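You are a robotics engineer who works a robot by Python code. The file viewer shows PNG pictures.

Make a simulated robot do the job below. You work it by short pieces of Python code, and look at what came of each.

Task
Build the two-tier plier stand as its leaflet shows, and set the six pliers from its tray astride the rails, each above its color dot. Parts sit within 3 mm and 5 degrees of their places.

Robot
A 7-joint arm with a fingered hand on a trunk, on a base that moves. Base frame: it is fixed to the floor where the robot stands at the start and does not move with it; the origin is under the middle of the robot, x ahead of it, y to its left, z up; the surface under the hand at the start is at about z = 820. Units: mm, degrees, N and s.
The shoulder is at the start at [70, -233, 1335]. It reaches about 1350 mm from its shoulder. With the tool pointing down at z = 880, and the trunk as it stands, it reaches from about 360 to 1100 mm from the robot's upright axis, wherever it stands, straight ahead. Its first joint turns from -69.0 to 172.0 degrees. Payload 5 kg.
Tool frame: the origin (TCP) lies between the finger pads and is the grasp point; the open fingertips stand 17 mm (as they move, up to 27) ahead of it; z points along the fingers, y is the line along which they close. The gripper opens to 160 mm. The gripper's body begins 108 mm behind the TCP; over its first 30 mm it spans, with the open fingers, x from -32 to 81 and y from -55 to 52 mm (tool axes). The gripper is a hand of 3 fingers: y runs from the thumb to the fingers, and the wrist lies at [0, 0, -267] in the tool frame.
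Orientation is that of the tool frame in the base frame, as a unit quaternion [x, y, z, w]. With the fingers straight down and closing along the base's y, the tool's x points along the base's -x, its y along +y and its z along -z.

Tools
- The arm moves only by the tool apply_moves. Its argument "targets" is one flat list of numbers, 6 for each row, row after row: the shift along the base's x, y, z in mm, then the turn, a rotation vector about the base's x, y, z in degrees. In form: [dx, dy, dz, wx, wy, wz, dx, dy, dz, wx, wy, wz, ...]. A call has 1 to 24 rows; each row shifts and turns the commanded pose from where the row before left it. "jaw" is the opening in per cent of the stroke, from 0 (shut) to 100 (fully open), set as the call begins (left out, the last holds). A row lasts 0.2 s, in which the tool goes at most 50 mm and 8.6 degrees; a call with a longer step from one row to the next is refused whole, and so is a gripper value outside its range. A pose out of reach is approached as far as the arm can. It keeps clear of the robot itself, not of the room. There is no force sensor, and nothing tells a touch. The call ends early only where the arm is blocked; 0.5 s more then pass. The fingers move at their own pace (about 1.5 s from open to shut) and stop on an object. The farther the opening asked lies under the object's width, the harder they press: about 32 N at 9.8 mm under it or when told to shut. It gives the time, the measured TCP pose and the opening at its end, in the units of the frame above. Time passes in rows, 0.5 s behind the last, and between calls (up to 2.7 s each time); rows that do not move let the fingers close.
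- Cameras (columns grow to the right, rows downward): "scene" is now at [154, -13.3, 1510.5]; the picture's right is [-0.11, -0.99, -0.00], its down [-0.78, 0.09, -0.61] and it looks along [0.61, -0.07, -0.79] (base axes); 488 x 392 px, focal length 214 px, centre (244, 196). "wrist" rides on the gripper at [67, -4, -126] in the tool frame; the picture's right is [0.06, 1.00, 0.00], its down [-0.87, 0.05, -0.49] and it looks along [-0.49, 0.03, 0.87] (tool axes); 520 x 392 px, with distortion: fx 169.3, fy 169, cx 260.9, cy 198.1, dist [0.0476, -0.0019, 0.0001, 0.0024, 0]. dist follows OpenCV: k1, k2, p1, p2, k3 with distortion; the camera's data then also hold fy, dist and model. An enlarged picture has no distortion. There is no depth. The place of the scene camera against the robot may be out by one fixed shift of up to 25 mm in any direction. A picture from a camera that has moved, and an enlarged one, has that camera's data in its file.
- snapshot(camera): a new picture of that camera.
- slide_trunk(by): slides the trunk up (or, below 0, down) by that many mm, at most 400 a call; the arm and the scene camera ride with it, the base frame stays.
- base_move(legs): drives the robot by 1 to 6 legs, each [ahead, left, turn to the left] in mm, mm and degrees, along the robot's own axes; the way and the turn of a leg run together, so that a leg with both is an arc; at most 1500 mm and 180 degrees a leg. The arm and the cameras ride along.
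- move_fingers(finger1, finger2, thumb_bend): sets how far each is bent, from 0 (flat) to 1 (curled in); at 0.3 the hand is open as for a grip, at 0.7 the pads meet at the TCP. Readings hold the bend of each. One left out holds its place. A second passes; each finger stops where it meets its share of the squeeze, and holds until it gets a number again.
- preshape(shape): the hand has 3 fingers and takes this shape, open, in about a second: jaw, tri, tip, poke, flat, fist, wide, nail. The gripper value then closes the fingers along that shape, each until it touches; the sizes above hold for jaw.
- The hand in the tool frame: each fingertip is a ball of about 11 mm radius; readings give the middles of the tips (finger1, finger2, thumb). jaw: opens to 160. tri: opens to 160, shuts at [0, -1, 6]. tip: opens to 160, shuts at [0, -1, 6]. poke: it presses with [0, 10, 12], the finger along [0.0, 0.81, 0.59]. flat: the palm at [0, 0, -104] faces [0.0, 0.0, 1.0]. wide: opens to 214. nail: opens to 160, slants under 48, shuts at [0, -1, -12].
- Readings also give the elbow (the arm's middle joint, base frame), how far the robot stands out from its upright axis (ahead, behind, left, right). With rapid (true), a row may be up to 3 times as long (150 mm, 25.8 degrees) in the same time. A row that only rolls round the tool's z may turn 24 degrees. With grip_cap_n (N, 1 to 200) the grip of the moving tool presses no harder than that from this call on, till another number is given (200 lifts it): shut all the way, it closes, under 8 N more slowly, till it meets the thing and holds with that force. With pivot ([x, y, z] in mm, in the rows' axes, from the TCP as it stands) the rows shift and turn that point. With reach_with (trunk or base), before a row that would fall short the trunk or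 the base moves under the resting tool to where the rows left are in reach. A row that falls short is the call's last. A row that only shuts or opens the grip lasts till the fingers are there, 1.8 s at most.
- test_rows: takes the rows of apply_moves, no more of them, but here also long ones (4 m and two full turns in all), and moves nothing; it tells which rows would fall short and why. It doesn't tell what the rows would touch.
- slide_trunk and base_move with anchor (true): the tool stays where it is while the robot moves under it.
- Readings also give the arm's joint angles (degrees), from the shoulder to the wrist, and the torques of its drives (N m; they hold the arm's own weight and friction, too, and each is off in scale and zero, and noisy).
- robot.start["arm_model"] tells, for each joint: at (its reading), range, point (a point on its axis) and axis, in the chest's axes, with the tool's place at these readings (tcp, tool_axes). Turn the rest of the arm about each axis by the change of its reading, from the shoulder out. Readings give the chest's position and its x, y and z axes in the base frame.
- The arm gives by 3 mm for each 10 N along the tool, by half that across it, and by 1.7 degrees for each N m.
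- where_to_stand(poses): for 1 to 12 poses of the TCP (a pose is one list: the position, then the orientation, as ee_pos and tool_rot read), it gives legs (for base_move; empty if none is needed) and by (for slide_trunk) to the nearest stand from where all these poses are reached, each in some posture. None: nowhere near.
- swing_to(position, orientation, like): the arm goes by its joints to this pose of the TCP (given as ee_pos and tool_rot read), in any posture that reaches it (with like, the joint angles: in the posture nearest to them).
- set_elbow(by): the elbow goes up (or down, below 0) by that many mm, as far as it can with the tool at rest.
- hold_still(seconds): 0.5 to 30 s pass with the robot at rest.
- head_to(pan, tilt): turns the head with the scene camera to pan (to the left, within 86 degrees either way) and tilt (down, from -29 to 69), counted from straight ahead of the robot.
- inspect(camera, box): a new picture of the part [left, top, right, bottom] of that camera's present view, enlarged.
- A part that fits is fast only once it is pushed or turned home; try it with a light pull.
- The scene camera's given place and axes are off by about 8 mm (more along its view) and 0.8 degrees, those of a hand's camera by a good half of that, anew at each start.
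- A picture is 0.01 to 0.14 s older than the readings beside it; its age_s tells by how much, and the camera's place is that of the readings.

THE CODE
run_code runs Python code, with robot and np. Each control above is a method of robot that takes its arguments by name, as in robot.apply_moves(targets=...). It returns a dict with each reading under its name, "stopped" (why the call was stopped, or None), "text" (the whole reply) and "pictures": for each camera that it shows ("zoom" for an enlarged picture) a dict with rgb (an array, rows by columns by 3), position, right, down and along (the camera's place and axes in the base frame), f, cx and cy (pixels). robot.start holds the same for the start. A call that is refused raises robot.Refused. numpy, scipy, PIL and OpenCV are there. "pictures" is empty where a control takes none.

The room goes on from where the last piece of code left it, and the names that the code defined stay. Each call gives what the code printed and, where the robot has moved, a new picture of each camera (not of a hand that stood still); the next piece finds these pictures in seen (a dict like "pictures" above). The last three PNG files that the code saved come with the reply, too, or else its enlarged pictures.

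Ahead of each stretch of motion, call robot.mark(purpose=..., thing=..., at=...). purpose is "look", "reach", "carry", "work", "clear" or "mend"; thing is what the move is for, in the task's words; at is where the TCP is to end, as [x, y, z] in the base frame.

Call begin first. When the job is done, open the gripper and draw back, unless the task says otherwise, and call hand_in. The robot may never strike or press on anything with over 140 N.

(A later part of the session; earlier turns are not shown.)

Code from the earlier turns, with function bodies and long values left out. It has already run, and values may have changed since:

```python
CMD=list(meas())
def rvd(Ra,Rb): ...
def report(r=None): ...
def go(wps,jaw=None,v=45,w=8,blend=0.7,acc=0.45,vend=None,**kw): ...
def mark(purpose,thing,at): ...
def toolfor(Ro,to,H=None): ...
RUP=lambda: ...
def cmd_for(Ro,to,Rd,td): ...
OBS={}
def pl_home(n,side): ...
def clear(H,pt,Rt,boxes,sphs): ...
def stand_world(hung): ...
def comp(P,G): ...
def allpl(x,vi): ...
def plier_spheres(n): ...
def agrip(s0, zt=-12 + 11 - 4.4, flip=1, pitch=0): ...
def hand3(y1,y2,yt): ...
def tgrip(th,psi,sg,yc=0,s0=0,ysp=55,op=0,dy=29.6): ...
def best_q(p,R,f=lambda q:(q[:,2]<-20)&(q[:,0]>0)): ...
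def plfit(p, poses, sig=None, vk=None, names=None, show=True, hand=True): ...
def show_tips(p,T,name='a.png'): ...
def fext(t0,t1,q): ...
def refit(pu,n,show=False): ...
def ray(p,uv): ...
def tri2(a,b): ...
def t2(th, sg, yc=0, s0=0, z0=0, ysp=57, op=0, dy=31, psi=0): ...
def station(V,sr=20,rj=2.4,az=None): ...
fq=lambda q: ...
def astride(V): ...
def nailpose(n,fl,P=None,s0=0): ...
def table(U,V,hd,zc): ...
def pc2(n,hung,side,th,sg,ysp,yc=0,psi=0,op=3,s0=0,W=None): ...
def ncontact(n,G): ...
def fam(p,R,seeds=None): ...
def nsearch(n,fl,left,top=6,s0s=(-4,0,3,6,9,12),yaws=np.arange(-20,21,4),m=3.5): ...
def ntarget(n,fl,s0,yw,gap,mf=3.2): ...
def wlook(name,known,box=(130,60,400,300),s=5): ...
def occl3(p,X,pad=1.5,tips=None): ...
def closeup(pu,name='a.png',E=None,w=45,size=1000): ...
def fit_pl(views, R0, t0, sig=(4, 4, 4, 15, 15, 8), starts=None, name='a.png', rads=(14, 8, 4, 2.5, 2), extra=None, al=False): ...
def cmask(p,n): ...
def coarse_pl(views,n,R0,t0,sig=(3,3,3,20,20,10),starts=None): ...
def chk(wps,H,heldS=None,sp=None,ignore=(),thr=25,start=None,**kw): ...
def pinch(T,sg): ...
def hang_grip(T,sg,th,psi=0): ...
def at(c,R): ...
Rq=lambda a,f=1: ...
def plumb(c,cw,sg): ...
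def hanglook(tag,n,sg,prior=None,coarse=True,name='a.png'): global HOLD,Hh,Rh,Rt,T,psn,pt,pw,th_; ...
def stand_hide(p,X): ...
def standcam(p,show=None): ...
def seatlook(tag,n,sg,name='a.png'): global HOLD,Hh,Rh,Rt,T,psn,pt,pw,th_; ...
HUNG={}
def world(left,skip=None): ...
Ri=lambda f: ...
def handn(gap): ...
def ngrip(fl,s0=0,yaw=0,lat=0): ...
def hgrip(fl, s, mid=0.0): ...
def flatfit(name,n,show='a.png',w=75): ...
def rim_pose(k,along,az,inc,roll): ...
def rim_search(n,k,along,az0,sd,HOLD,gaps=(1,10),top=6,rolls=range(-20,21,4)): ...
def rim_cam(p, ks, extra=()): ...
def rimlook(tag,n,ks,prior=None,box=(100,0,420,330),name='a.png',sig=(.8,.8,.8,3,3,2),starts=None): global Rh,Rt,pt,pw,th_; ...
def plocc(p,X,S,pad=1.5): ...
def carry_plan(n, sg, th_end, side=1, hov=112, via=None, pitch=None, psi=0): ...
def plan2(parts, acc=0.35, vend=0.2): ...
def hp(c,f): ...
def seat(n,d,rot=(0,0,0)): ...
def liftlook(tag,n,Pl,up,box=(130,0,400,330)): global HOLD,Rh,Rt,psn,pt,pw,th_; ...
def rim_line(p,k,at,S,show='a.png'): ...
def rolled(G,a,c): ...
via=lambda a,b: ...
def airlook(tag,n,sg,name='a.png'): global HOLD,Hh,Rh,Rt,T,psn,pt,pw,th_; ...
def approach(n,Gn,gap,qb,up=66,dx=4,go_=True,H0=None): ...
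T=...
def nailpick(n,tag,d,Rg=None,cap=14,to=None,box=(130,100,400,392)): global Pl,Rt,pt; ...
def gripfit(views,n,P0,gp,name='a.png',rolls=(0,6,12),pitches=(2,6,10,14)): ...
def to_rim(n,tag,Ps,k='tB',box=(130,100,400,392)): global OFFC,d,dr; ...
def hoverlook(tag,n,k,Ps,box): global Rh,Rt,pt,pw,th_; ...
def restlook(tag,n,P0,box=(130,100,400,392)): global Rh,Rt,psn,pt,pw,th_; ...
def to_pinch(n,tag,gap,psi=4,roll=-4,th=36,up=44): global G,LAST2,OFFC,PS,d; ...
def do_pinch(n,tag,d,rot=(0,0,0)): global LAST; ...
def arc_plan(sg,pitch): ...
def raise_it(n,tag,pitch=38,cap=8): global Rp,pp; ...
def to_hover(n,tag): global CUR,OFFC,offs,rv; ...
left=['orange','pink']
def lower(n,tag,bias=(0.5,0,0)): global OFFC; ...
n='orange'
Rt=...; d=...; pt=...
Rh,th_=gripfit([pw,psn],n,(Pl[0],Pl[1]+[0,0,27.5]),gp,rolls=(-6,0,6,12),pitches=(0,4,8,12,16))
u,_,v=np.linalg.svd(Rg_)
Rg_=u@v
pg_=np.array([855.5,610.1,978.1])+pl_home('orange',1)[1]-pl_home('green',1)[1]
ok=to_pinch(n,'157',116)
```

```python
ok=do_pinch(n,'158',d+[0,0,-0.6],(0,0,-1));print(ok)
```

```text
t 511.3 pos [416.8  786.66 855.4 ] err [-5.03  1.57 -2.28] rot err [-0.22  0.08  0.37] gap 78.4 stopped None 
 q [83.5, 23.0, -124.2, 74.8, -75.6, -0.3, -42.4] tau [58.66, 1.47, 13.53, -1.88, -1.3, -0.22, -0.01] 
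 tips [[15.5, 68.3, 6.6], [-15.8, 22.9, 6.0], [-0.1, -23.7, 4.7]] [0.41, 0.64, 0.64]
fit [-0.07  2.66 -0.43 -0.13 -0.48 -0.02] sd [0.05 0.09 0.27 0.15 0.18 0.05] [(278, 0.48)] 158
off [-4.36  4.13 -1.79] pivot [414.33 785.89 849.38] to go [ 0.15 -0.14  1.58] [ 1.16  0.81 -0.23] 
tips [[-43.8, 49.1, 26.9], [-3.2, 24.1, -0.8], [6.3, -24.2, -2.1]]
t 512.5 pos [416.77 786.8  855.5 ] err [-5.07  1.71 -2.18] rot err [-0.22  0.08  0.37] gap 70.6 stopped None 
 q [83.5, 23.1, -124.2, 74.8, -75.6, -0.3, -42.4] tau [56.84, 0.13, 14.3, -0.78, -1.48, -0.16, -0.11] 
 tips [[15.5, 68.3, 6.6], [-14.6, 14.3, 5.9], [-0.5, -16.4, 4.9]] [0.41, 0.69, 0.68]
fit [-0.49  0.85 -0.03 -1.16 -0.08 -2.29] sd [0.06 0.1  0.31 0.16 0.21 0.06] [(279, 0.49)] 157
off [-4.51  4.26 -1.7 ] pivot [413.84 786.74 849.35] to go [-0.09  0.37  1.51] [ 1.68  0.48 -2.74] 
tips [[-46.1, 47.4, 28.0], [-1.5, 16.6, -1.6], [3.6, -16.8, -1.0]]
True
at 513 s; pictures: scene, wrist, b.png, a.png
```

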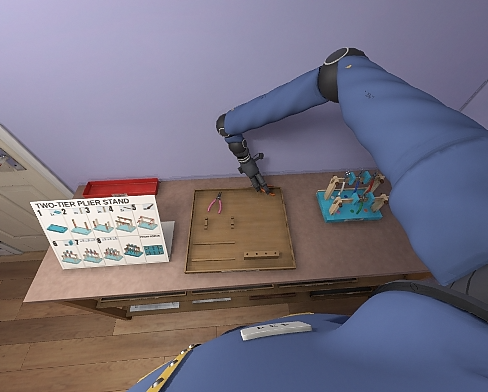

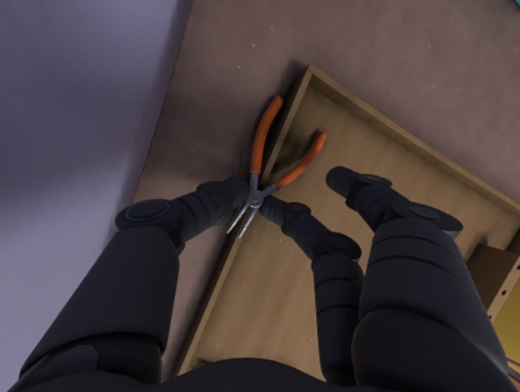

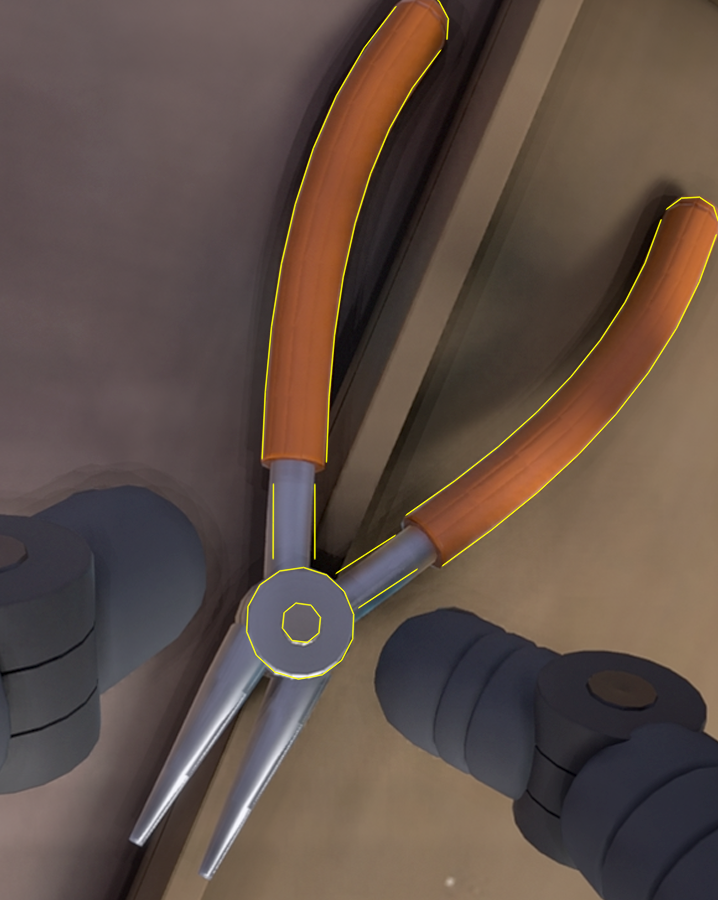

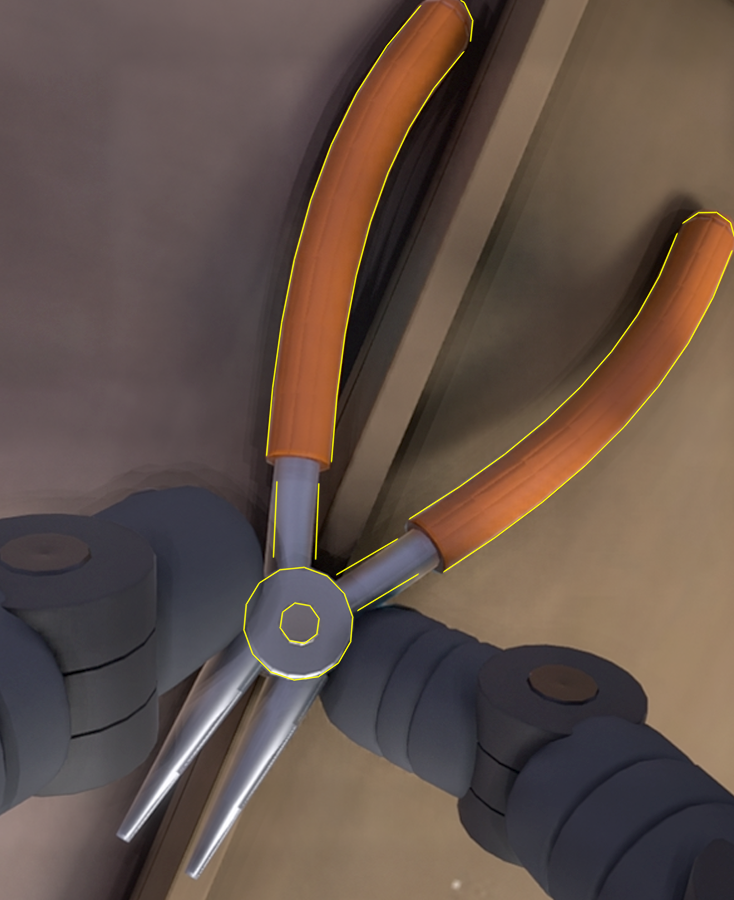

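```python
raise_it(n,'159')
```

```text
10 rows; nearest (mm,row,part): {'tB': (3.9, 0.25, 2), 'trayfloor': (9.2, 0.25, 42), 'bench': (13.1, 0.25, 43), 'wall': (39.3, 0.25, 33)}
10 rows: every row is in reach
fingertips at the last pose, as now bent (base frame): [[899.0, -73.0, 956.0], [908.0, -14.0, 969.0], [938.0, 1.0, 969.0]]
t 514.9 pos [504.18 781.   971.7 ] err [-2.93  1.   -2.49] rot err [ 0.42 -0.15  0.36] gap 70.3 stopped None 
 q [88.7, 57.9, -114.1, 97.8, -52.9, 5.0, -57.4] tau [43.02, -0.05, 18.55, 0.76, 1.16, 0.39, -0.04] 
 tips [[15.5, 68.3, 6.6], [-14.6, 14.3, 5.9], [-0.5, -16.4, 4.9]] [0.41, 0.68, 0.68]
localize s159 11 specks [ 1.01  2.63 -0.94] [ 0.01 -0.06  0.01] med px 0.10
coarse [ 0.41 -0.97 -1.71 -1.63 15.12 -3.06] 15.7
fit [ 0.35  0.28  2.06 -0.58 -0.58 -0.17] sd [0.09 0.06 0.09 0.12 0.07 0.05] [(280, 0.41), (146, 0.29)] 278
pivot [495.55 779.91 967.28] off plumb (pitch, in-plane) 14.590720607970956 2.3108539300927817 
pinch [[0.8, 16.3, 0.2], [2.8, -17.4, -0.9]]
[916.44 615.93 968.19] [-0.5  -0.   -0.87] (36, [18, 93, -54, 88, -47, 33, -104]) (39, [10, 102, -45, 94, -45, 38, -98]) [('srail-1', (7.2, 2)), ('spin1', (11.6, 1)), ('red', (14.5, 13))] [ 2.95 14.49  6.5 ]
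at 515 s; pictures: scene, wrist, a.png
```

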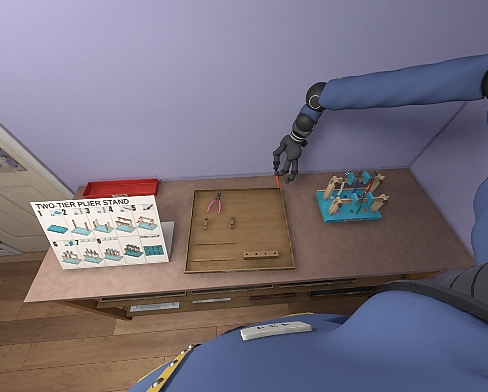

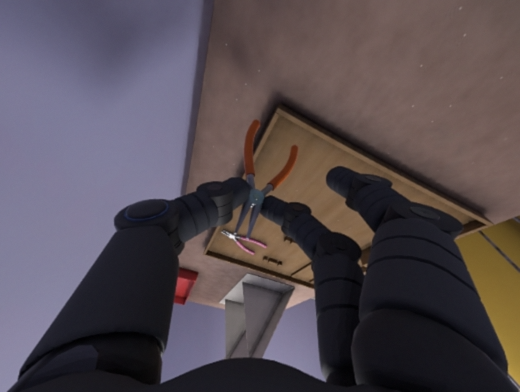

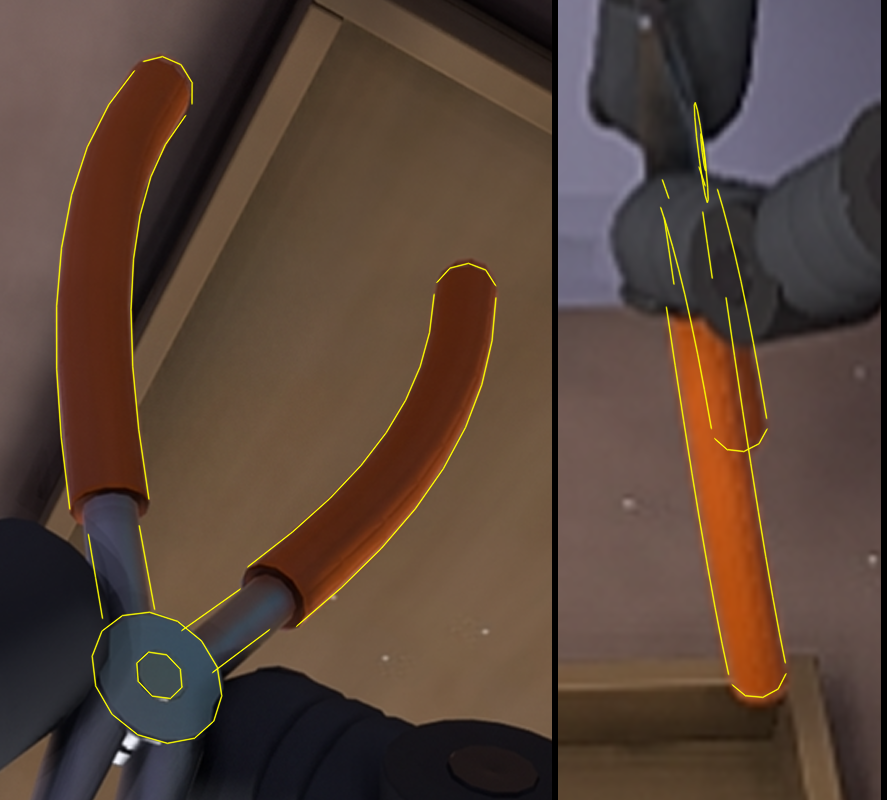

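```python
left=['pink'];to_hover(n,'160')
```

```text
20 rows; nearest (mm,row,part): {'sdiv-1-1': (15.4, 14, 99), 'sdiv1-1': (16.7, 16.75, 99), 'h_green': (24.8, 15.5, 99), 'srail-1': (25.0, 18.75, 99), 'post-1-1': (29.4, 11.75, 99), 'spin0': (31.5, 11.75, 99), 'post1-1': (33.4, 19.5, 99), 'spin1': (34.0, 20, 99), 'h_red': (34.5, 20, 99), 'spin3': (35.2, 20, 99), 'tR': (37.7, 0.25, 99), 'tB': (37.7, 0.25, 99)}
20 rows: every row is in reach
fingertips at the last pose, as now bent (base frame): [[981.0, -509.0, 1043.0], [986.0, -453.0, 1070.0], [1014.0, -435.0, 1072.0]]
t 519.4 pos [ 914.03  614.51 1073.3 ] err [-5.74  0.12 -1.06] rot err [ 0.06 -0.15  0.09] gap 69.6 stopped None 
 q [90.1, 98.2, -104.5, 93.8, -69.9, 28.0, -106.5] tau [13.81, 0.67, 19.72, 1.26, 0.63, 0.79, 0.04] 
 tips [[15.5, 68.3, 6.6], [-14.6, 14.3, 5.9], [-0.1, -15.4, 4.3]] [0.41, 0.68, 0.67]
localize s160 14 specks [ 1.03  2.9  -0.15] [ 0.01 -0.03  0.  ] med px 0.12
coarse [-0.23 -1.5  -0.83 -3.41 -2.    5.47] 21.1
fit [ 0.65  1.14  0.49 -0.46 -0.16 -0.94] sd [0.11 0.07 0.07 0.1  0.08 0.06] [(282, 0.52), (281, 0.3)] 370
off [-5.3   0.3  -2.35] pivot [ 906.39  611.11 1068.72] to home [   1.57    1.59 -103.49] [-4.17 -2.16  4.05] 
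pinch [[2.4, 15.8, 0.7], [1.9, -17.2, -1.6]]
at 519 s; pictures: scene, wrist, a.png
```

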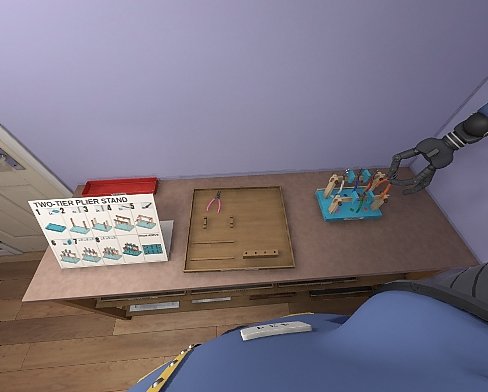

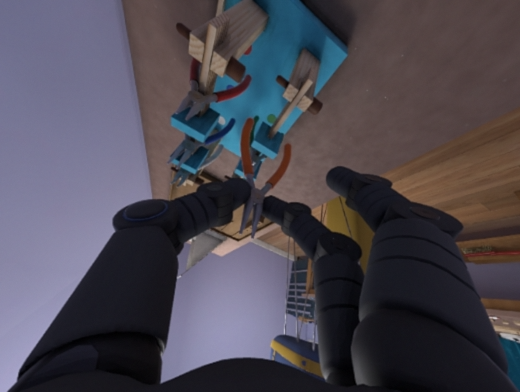

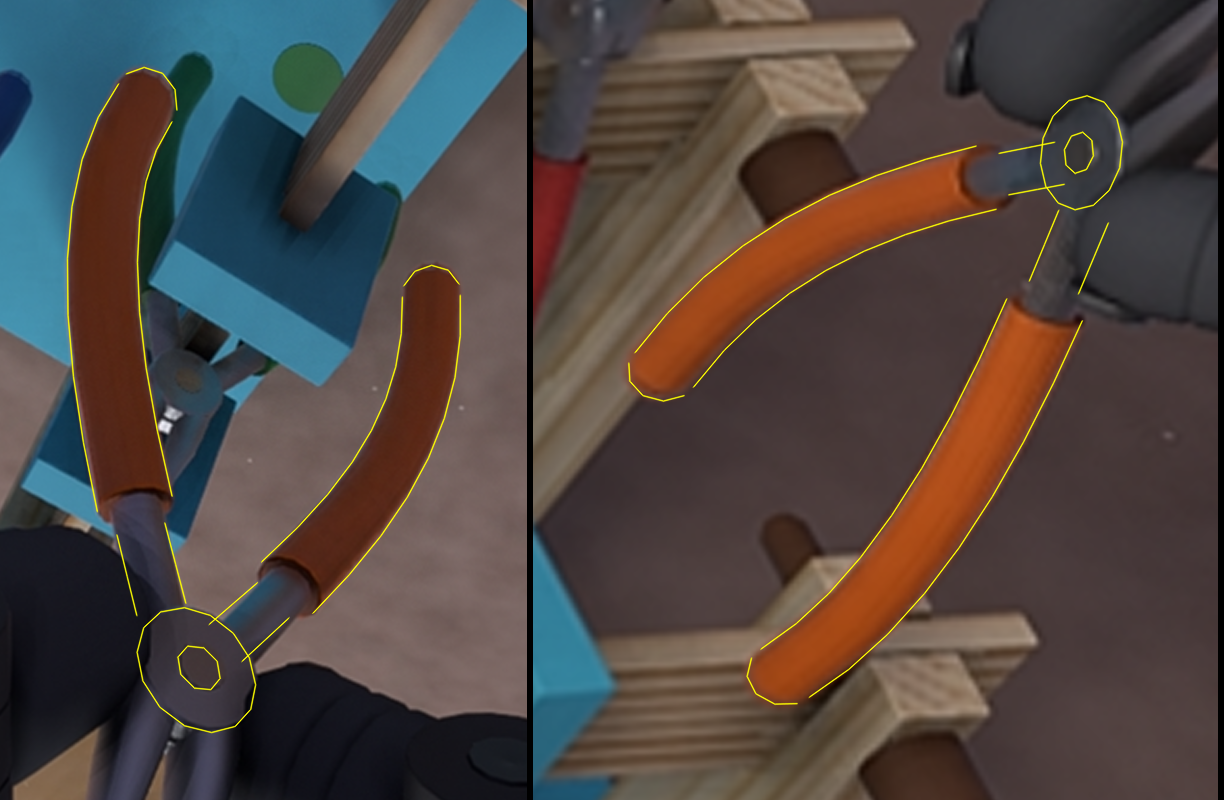

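```python
lower(n,'161')
```

```text
6 rows; nearest (mm,row,part): {'h_red': (7.9, 5.75, 13), 'spin1': (10.7, 6, 1), 'srail-1': (12.2, 6, 42), 'sdiv1-1': (13.4, 5, 43), 'spin3': (19.5, 6, 13), 'sdiv11': (21.5, 6, 13), 'post1-1': (21.8, 6, 2)}
t 521.4 pos [916.74 617.53 976.2 ] err [-3.59  0.24 -2.36] rot err [ 0.17  0.21 -0.08] gap 69.6 stopped None 
 q [83.2, 90.2, -111.5, 86.5, -61.7, 29.6, -109.5] tau [16.95, 4.8, 18.06, 0.85, -0.03, 0.7, -0.02] 
 tips [[15.5, 68.3, 6.6], [-14.6, 14.3, 5.9], [-0.1, -15.4, 4.3]] [0.41, 0.68, 0.67]
standcam wrist (np.float64(344.6279666062513), array([-0.2 ,  0.13,  0.33, -0.24,  0.13, -0.04]), 830, np.float64(0.5641394386928313))
localize s161 11 specks [ 1.07  2.61 -0.37] [ 0.02 -0.04  0.01] med px 0.07
standcam scene (np.float64(1497.3910104083056), array([ 0.42,  0.3 , -0.3 , -0.04,  0.02,  0.01]), 1901, np.float64(0.22379338392916182))
fit [-0.27 -0.17 -0.52 -0.59  0.69  0.15] sd [0.12 0.1  0.1  0.17 0.11 0.08] [(149, 0.49), (168, 0.4)] 192
off [-3.49  0.78 -2.55] pivot [908.88 613.56 972.2 ] to home [-0.93 -0.86 -6.96] [-0.49  0.46  0.72] 
pinch [[3.0, 15.6, 1.2], [2.4, -17.4, -1.4]]
at 521 s; pictures: scene, wrist, a.png
```

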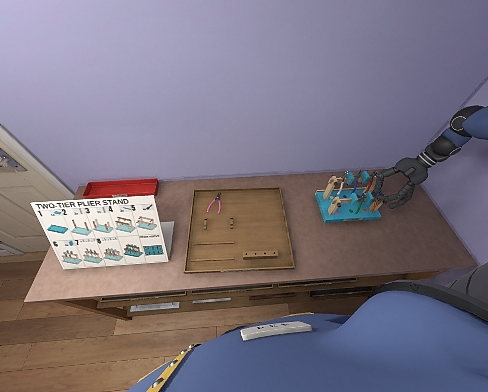

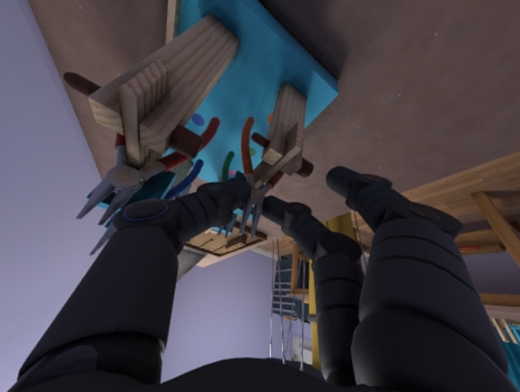

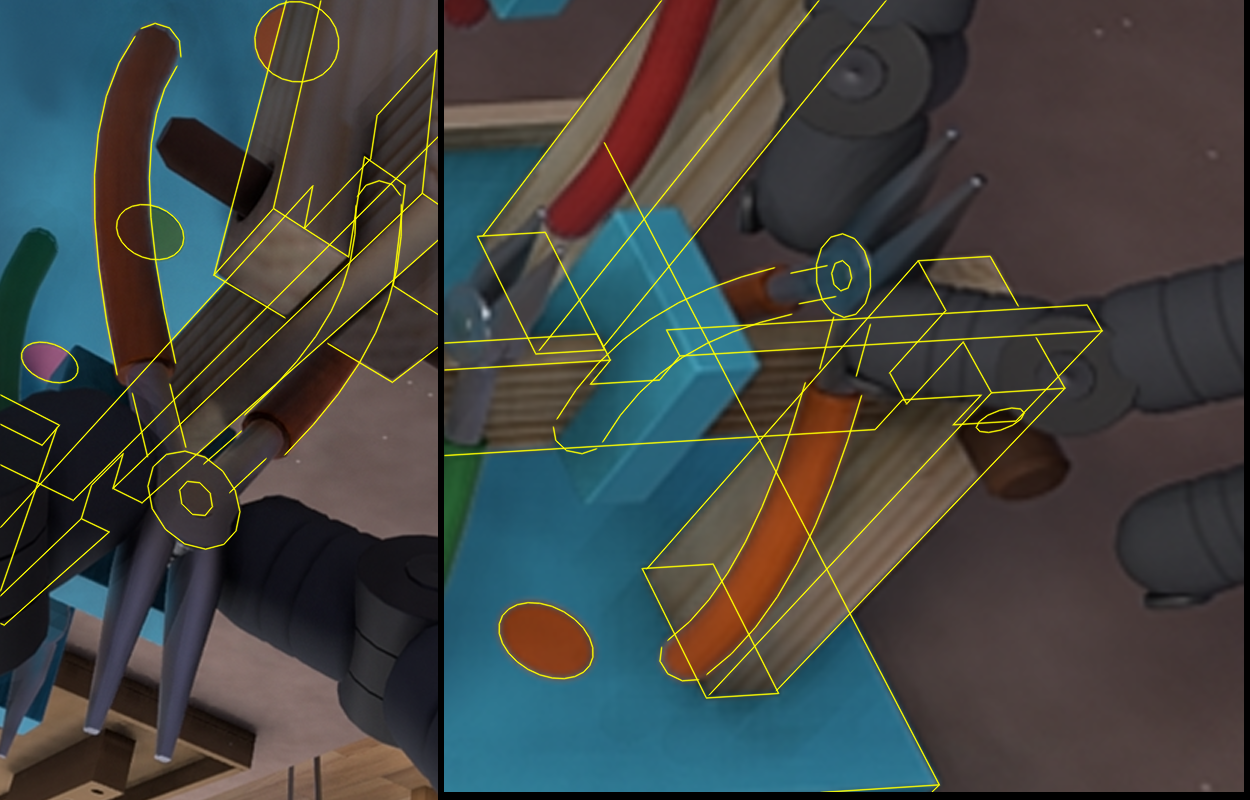

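```python
dd=np.array([-0.8,-0.8,-7.3])
for y2,yt in((14.3,15.4),(23,22),(23,24),(23,26)):
    print(y2,yt,list(clear(hand3(68.3,y2,yt),pt+dd,Rt,*stand_world(list(HUNG))).items())[:4])
seat(n,dd);seatlook('162',n,1)
```

```text
14.3 15.4 [('srail-1', (7.0, 3)), ('red', (8.5, 13)), ('spin1', (11.1, 1)), ('sdiv1-1', (14.1, 43))]
23 22 [('red', (4.9, 13)), ('spin1', (11.1, 1)), ('sdiv1-1', (12.1, 43)), ('srail-1', (12.2, 3))]
23 24 [('red', (3.9, 13)), ('spin1', (11.1, 1)), ('sdiv1-1', (11.7, 3)), ('srail-1', (13.2, 2))]
23 26 [('red', (3.3, 13)), ('spin1', (11.1, 1)), ('sdiv1-1', (11.5, 3)), ('srail-1', (13.2, 2))]
t 522.5 pos [914.49 617.88 969.4 ] err [-5.05  1.39 -1.86] rot err [ 0.24  0.13 -0.09] gap 69.6 stopped None 
 q [82.5, 89.8, -111.8, 86.3, -60.6, 29.7, -109.3] tau [15.72, 6.65, 17.14, -1.06, 0.2, 0.67, 0.24] 
 tips [[15.5, 68.3, 6.6], [-14.6, 14.3, 5.9], [-0.1, -15.4, 4.3]] [0.41, 0.68, 0.67]
dF [-1.4  -0.3   0.35]
standcam wrist (np.float64(360.57677837708013), array([-1.79,  1.51,  0.28, -0.48, -0.06,  0.17]), 813, np.float64(0.5029757894298873))
localize s162 11 specks [ 0.91  2.69 -0.29] [ 0.01 -0.04  0.01] med px 0.11
standcam scene (np.float64(1370.066750328102), array([ 1.15,  2.57,  1.1 , -0.19,  0.05,  0.02]), 1771, np.float64(0.25001596585962105))
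fit [-0.52 -0.27 -0.54  0.34 -0.42 -0.03] sd [0.12 0.09 0.1  0.17 0.11 0.08] [(135, 0.36), (161, 0.42)] 187
off [-2.93  1.41 -2.14] pivot [908.1  613.15 964.77] to home [-0.15 -0.45  0.46] [-0.68 -0.09  0.55] 
pinch [[3.5, 15.3, 1.6], [2.9, -17.6, -0.8]]
at 523 s; pictures: scene, wrist, a.png
```

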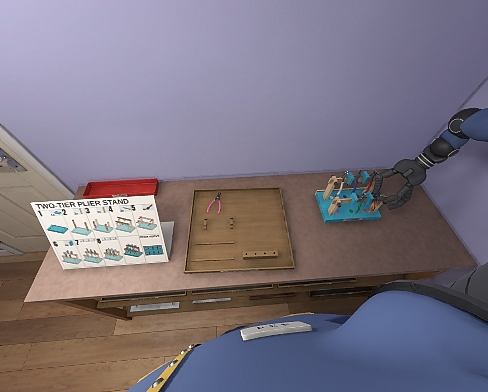

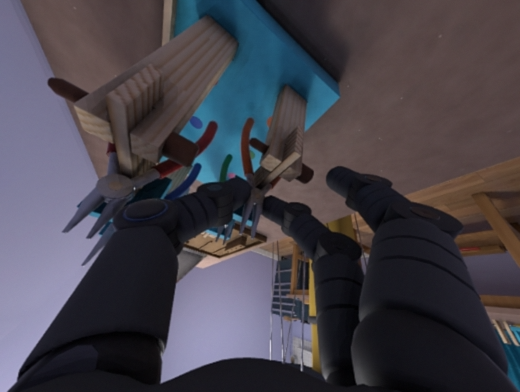

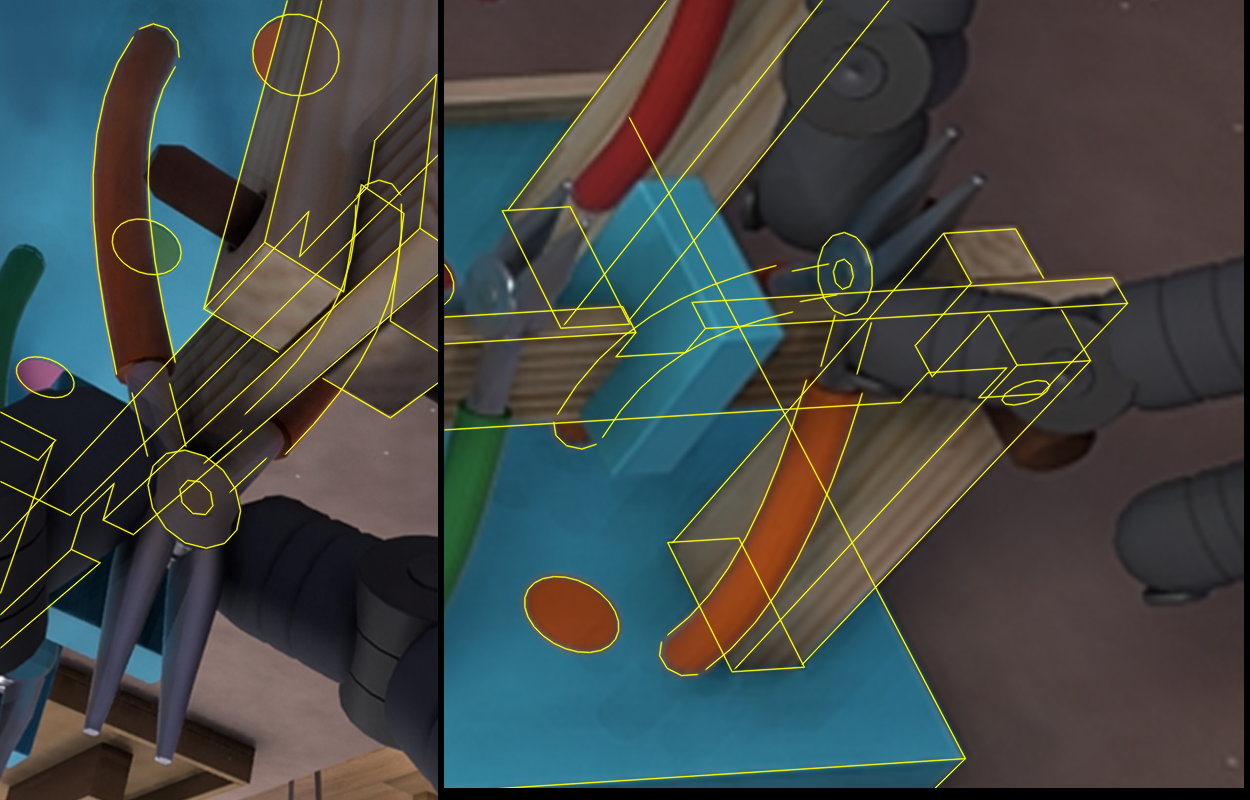

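```python
mark('clear','orange pliers',CMD[0]+[8,-2,90])
LAST=robot.move_fingers(finger2=0.63,thumb_bend=0.652);report()
HUNG[n]=(Rh,th_);CUR=None;seatlook('163',n,1);HUNG[n]=(Rh,th_);print(T);Hh=hand3(T[0,1],T[1,1],-T[2,1])
```

```text
t 523.4 pos [914.59 618.05 969.6 ] err [-4.94  1.56 -1.66] rot err [ 0.24  0.13 -0.09] gap 75.9 stopped None 
 q [82.5, 89.8, -111.8, 86.3, -60.7, 29.7, -109.3] tau [17.43, 5.83, 16.86, 0.34, 0.35, 0.77, 0.07] 
 tips [[15.5, 68.3, 6.6], [-14.7, 24.5, 6.4], [-1.0, -21.5, 5.1]] [0.41, 0.63, 0.65]
standcam wrist (np.float64(354.9960649806576), array([-1.33,  0.8 ,  0.69, -0.3 ,  0.01,  0.11]), 857, np.float64(0.5971702635674369))
localize s163 11 specks [ 0.96  2.88 -0.36] [ 0.   -0.03  0.  ] med px 0.10
standcam scene (np.float64(1472.6348869275357), array([ 0.6 ,  0.38, -0.1 , -0.05,  0.03,  0.01]), 1817, np.float64(0.2178690860083713))
fit [ 0.2   0.39 -0.74  0.06 -0.16 -4.37] sd [0.11 0.09 0.08 0.17 0.1  0.08] [(114, 0.37), (191, 0.43)] 191
off [-3.11  1.84 -2.35] pivot [908.3  613.54 964.03] to home [-0.35 -0.85  1.2 ] [ 3.69 -0.2   0.49] 
pinch [[0.3, 24.4, 5.8], [5.7, -22.1, -5.1]]
[[ 15.5  68.3   6.6]
 [-14.7  24.5   6.4]
 [ -1.  -21.5   5.1]]
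at 523 s; pictures: scene, wrist, a.png
```

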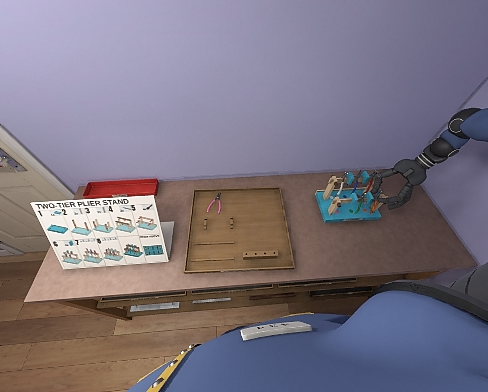

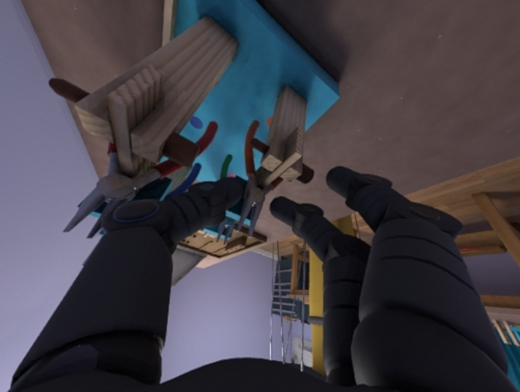

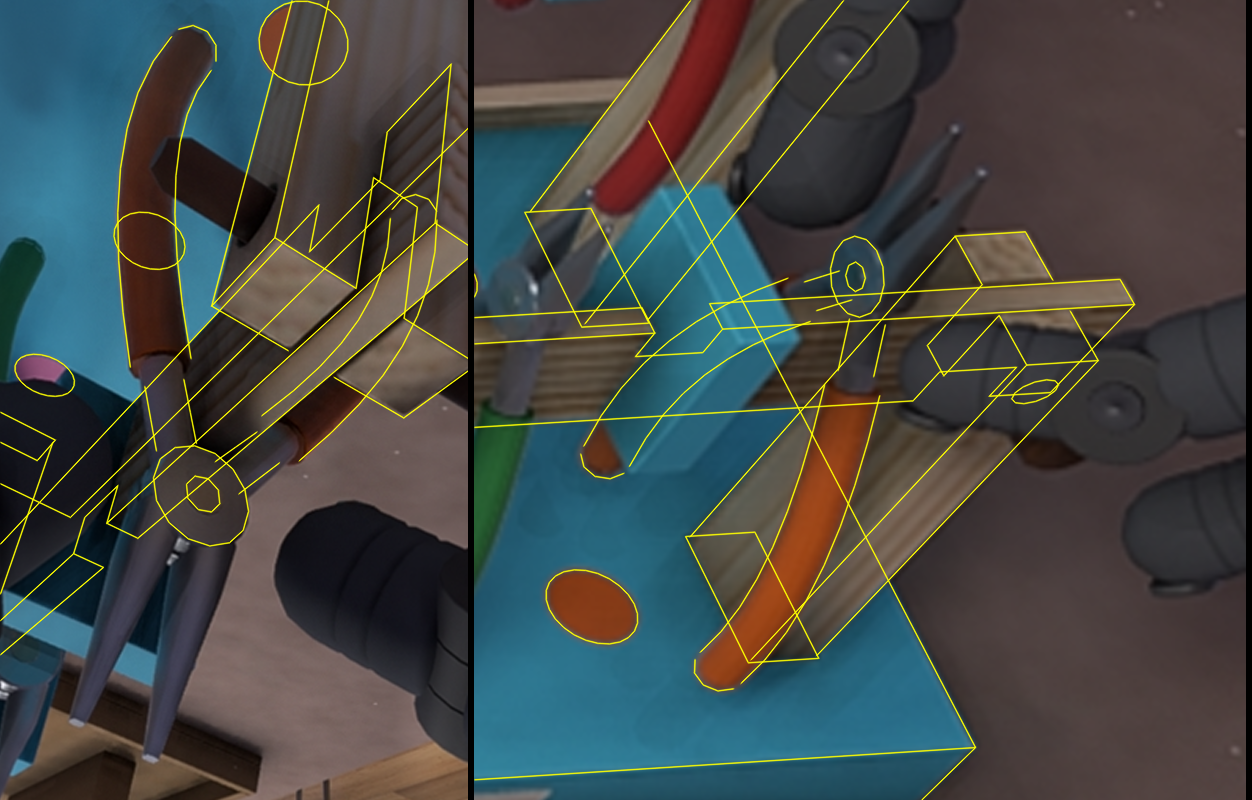

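```python
seatlook('164',n,1);HUNG[n]=(Rh,th_)
print({m:(rvd(pl_home(m,1)[0],HUNG[m][0]).round(2),(pl_home(m,1)[1]-HUNG[m][1]).round(2)) for m in HUNG})
```

```text
standcam wrist (np.float64(351.43002614521663), array([-1.33,  0.79,  0.69, -0.3 ,  0.01,  0.1 ]), 842, np.float64(0.5940350537437921))
localize s164 12 specks [ 0.94  3.03 -0.31] [ 0.   -0.03 -0.  ] med px 0.10
standcam scene (np.float64(1486.784413266705), array([ 0.54,  0.62,  0.03, -0.06,  0.03,  0.  ]), 1816, np.float64(0.21161243260138035))
fit [ 0.03  0.04  0.01 -0.02 -0.03 -0.03] sd [0.11 0.09 0.08 0.17 0.1  0.08] [(113, 0.37), (191, 0.4)] 192
off [-3.1   1.85 -2.35] pivot [908.33 613.58 964.04] to home [-0.38 -0.88  1.19] [ 3.72 -0.23  0.51] 
pinch [[0.3, 24.4, 5.7], [5.7, -22.1, -5.2]]
{'white': (array([ 0.29,  0.14, -0.28]), array([-0.1 , -0.13,  0.12])), 'red': (array([-0.88, -0.77,  0.53]), array([ 0.2 , -0.3 ,  0.72])), 'blue': (array([ 1.21,  0.15, -0.29]), array([ 1.48, -0.39,  1.08])), 'green': (array([0.66, 0.53, 0.23]), array([ 0.19, -0.01,  0.68])), 'orange': (array([ 3.72, -0.23,  0.51]), array([-0.38, -0.88,  1.19]))}
at 523 s; pictures: a.png
```

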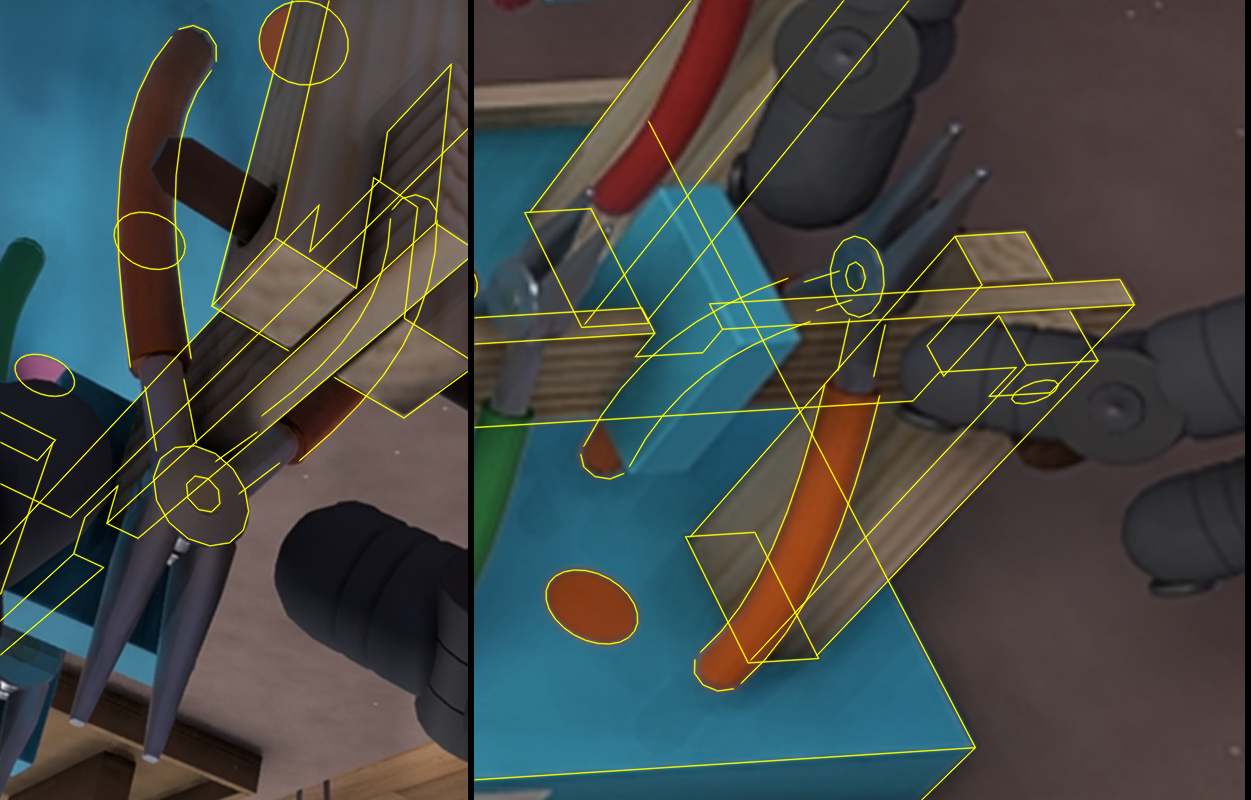

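```python
mark('mend','orange pliers',CMD[0])
LAST=robot.move_fingers(finger2=0.72,thumb_bend=0.687);report()
seatlook('165',n,1);HUNG[n]=(Rh,th_)
```

```text
t 524.7 pos [914.62 617.92 969.7 ] err [-4.91  1.42 -1.56] rot err [ 0.24  0.13 -0.09] gap 71.1 stopped None 
 q [82.5, 89.8, -111.8, 86.3, -60.7, 29.7, -109.3] tau [18.05, 4.71, 17.71, -0.23, 0.33, 0.87, -0.25] 
 tips [[15.5, 68.3, 6.6], [-15.1, 13.0, 5.5], [0.1, -17.2, 6.3]] [0.41, 0.69, 0.68]
standcam wrist (np.float64(405.01562862517653), array([-1.73,  1.14,  0.39, -0.42, -0.01,  0.05]), 849, np.float64(0.4451542011437556))
localize s165 11 specks [ 0.97  2.74 -0.28] [ 0.   -0.04  0.01] med px 0.09
standcam scene (np.float64(1331.5407136480858), array([-0.06,  3.46,  0.4 , -0.21, -0.01, -0.04]), 1714, np.float64(0.24075781447932182))
fit [-0.6   0.42  0.25 -0.75  0.67 -1.11] sd [0.12 0.09 0.09 0.19 0.1  0.07] [(115, 0.3), (161, 0.37)] 178
off [-2.64  1.4  -2.02] pivot [907.73 613.99 964.3 ] to home [ 0.22 -1.3   0.94] [4.82 0.48 1.23] 
pinch [[3.4, 15.7, 1.7], [3.7, -17.9, -2.0]]
at 525 s; pictures: scene, wrist, a.png
```

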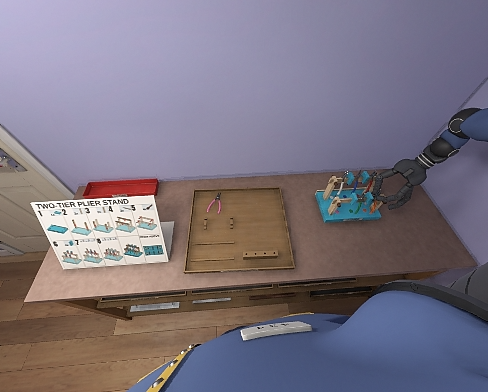

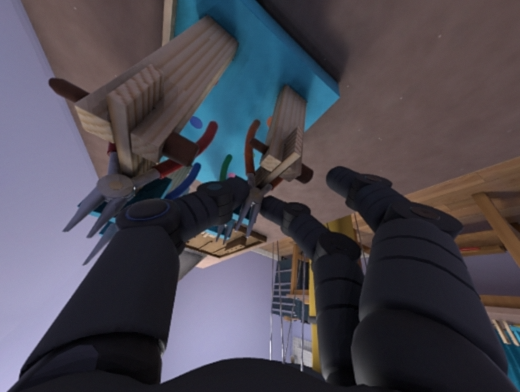

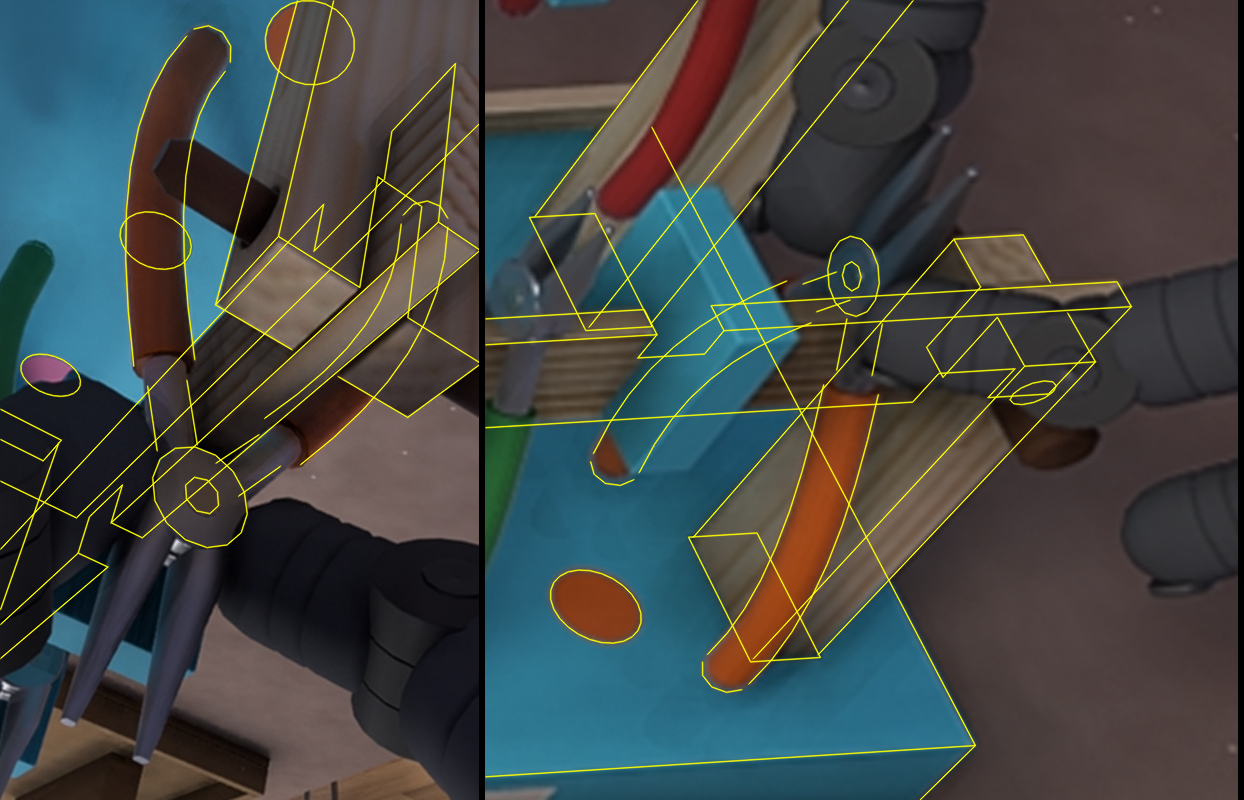

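```python
CUR=n;HOLD=(Rt.T@Rh,Rt.T@(th_-pt));Rd,td=pl_home(n,1);Hh=hand3(T[0,1],T[1,1],-T[2,1])
tg,Rg=cmd_for(Rh,th_,Rd,td+[0,0,1.5]);pp,Rp=toolfor(Rd,td+[0,0,-1]);print(tg-CMD[0],rvd(Rg,CMD[1]))
sw=stand_world([m for m in HUNG if m!=n])
c=list(clear(Hh,pp,Rp,*sw).items())[:4];print(c,list(clear(hand3(68.3,24.5,23),pp,Rp,*sw).items())[:4])
if c[0][1][0]>3:
    go([(tg,Rg)],v=4,w=2,vend=0.3);seatlook('166',n,1)
```

```text
[ 0.23 -1.63  2.54] [4.82 0.48 1.23]
[('srail-1', (7.2, 2)), ('spin1', (10.6, 1)), ('red', (13.3, 13)), ('sdiv1-1', (13.9, 43))] [('red', (10.3, 13)), ('spin1', (10.6, 1)), ('sdiv1-1', (12.2, 3)), ('srail-1', (13.5, 3))]
t 526.2 pos [914.32 616.1  969.9 ] err [-5.45  1.24 -3.9 ] rot err [ 0.08 -0.03  0.32] gap 69.5 stopped None 
 q [82.2, 92.3, -111.5, 89.1, -56.6, 28.1, -111.0] tau [17.32, 7.62, 17.73, -0.92, 0.3, 0.61, 0.0] 
 tips [[15.5, 68.3, 6.6], [-14.8, 13.8, 6.5], [0.1, -14.7, 5.2]] [0.41, 0.68, 0.68]
standcam wrist (np.float64(300.5486023179043), array([-0.77,  0.98,  0.73, -0.25,  0.04,  0.14]), 735, np.float64(0.6296412533501392))
localize s166 11 specks [ 0.91  2.8  -0.27] [ 0.   -0.04  0.01] med px 0.09
standcam scene (np.float64(1531.506869951453), array([-0.2 , -0.05, -0.29, -0.02,  0.01, -0.02]), 1921, np.float64(0.22020009235661156))
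fit [ 0.83 -0.67 -0.05 -2.85  0.05  3.39] sd [0.14 0.1  0.12 0.18 0.11 0.08] [(129, 0.36), (161, 0.39)] 180
off [-3.6   1.28 -3.03] pivot [907.9  611.77 965.51] to home [ 0.06  0.93 -0.28] [-3.28  0.18  2.65] 
pinch [[3.2, 15.3, 1.8], [3.1, -16.7, -1.9]]
at 526 s; pictures: scene, wrist, a.png
```

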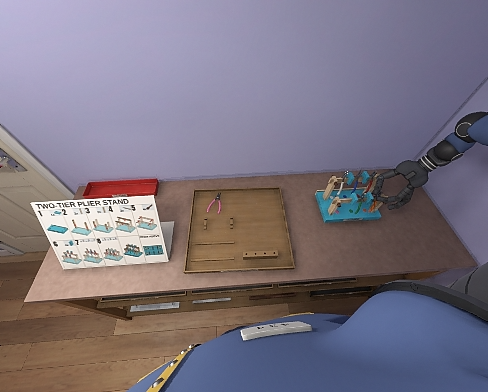

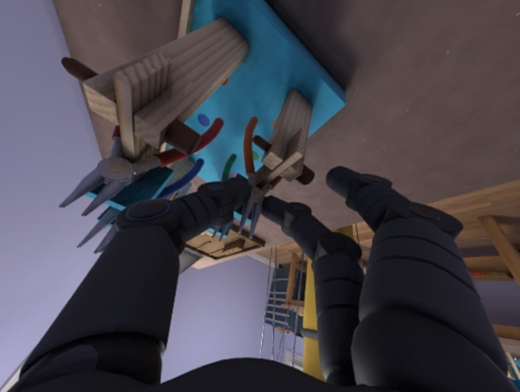

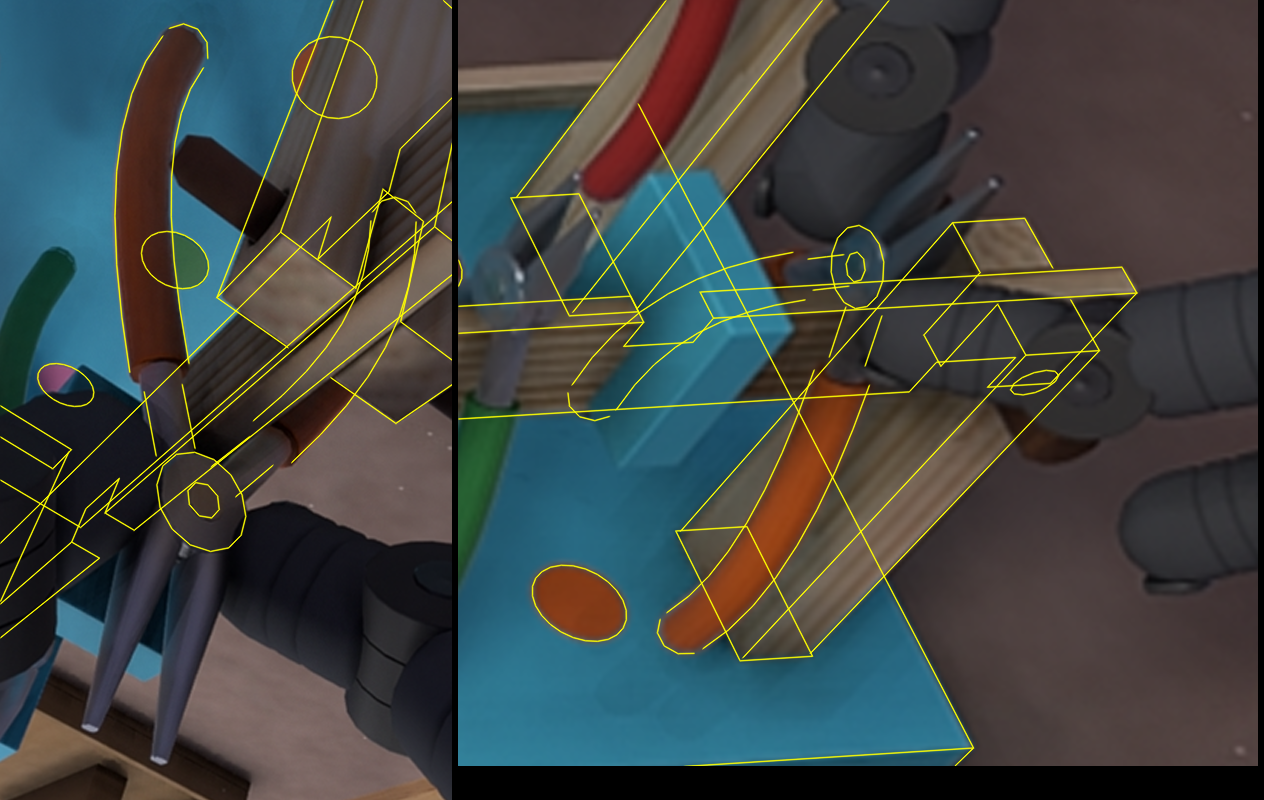

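```python
seat(n,np.array([0.1,0.6,-2.5]),rot=(-1.9,0,1.5));seatlook('167',n,1)
```

```text
t 526.9 pos [916.16 616.6  969.8 ] err [-3.61  0.56 -1.38] rot err [ 0.17  0.23 -0.05] gap 69.5 stopped None 
 q [82.0, 90.8, -111.4, 87.3, -59.1, 29.5, -112.5] tau [16.79, 8.72, 17.27, 0.95, 0.19, 0.76, -0.23] 
 tips [[15.5, 68.3, 6.6], [-14.8, 13.8, 6.5], [0.1, -14.7, 5.2]] [0.41, 0.68, 0.68]
dF [1.23 0.88 0.62]
standcam wrist (np.float64(316.28159783771645), array([-0.4 , -0.13,  0.32, -0.25,  0.06,  0.  ]), 770, np.float64(0.5180791729417658))
localize s167 11 specks [ 0.92  2.87 -0.19] [ 0.   -0.03  0.  ] med px 0.10
standcam scene (np.float64(1534.7183005656807), array([-0.1 ,  0.17, -0.17, -0.03,  0.01, -0.02]), 1930, np.float64(0.21955910352873015))
fit [ 0.27  0.08  0.18 -0.02 -0.28  0.  ] sd [0.12 0.1  0.1  0.17 0.11 0.08] [(136, 0.44), (163, 0.38)] 185
off [-3.51  1.39 -1.45] pivot [908.36 612.76 964.83] to home [-0.41 -0.07  0.4 ] [-1.36 -0.25  1.34] 
pinch [[3.0, 15.4, 1.5], [2.9, -16.6, -2.2]]
at 527 s; pictures: scene, wrist, a.png
```

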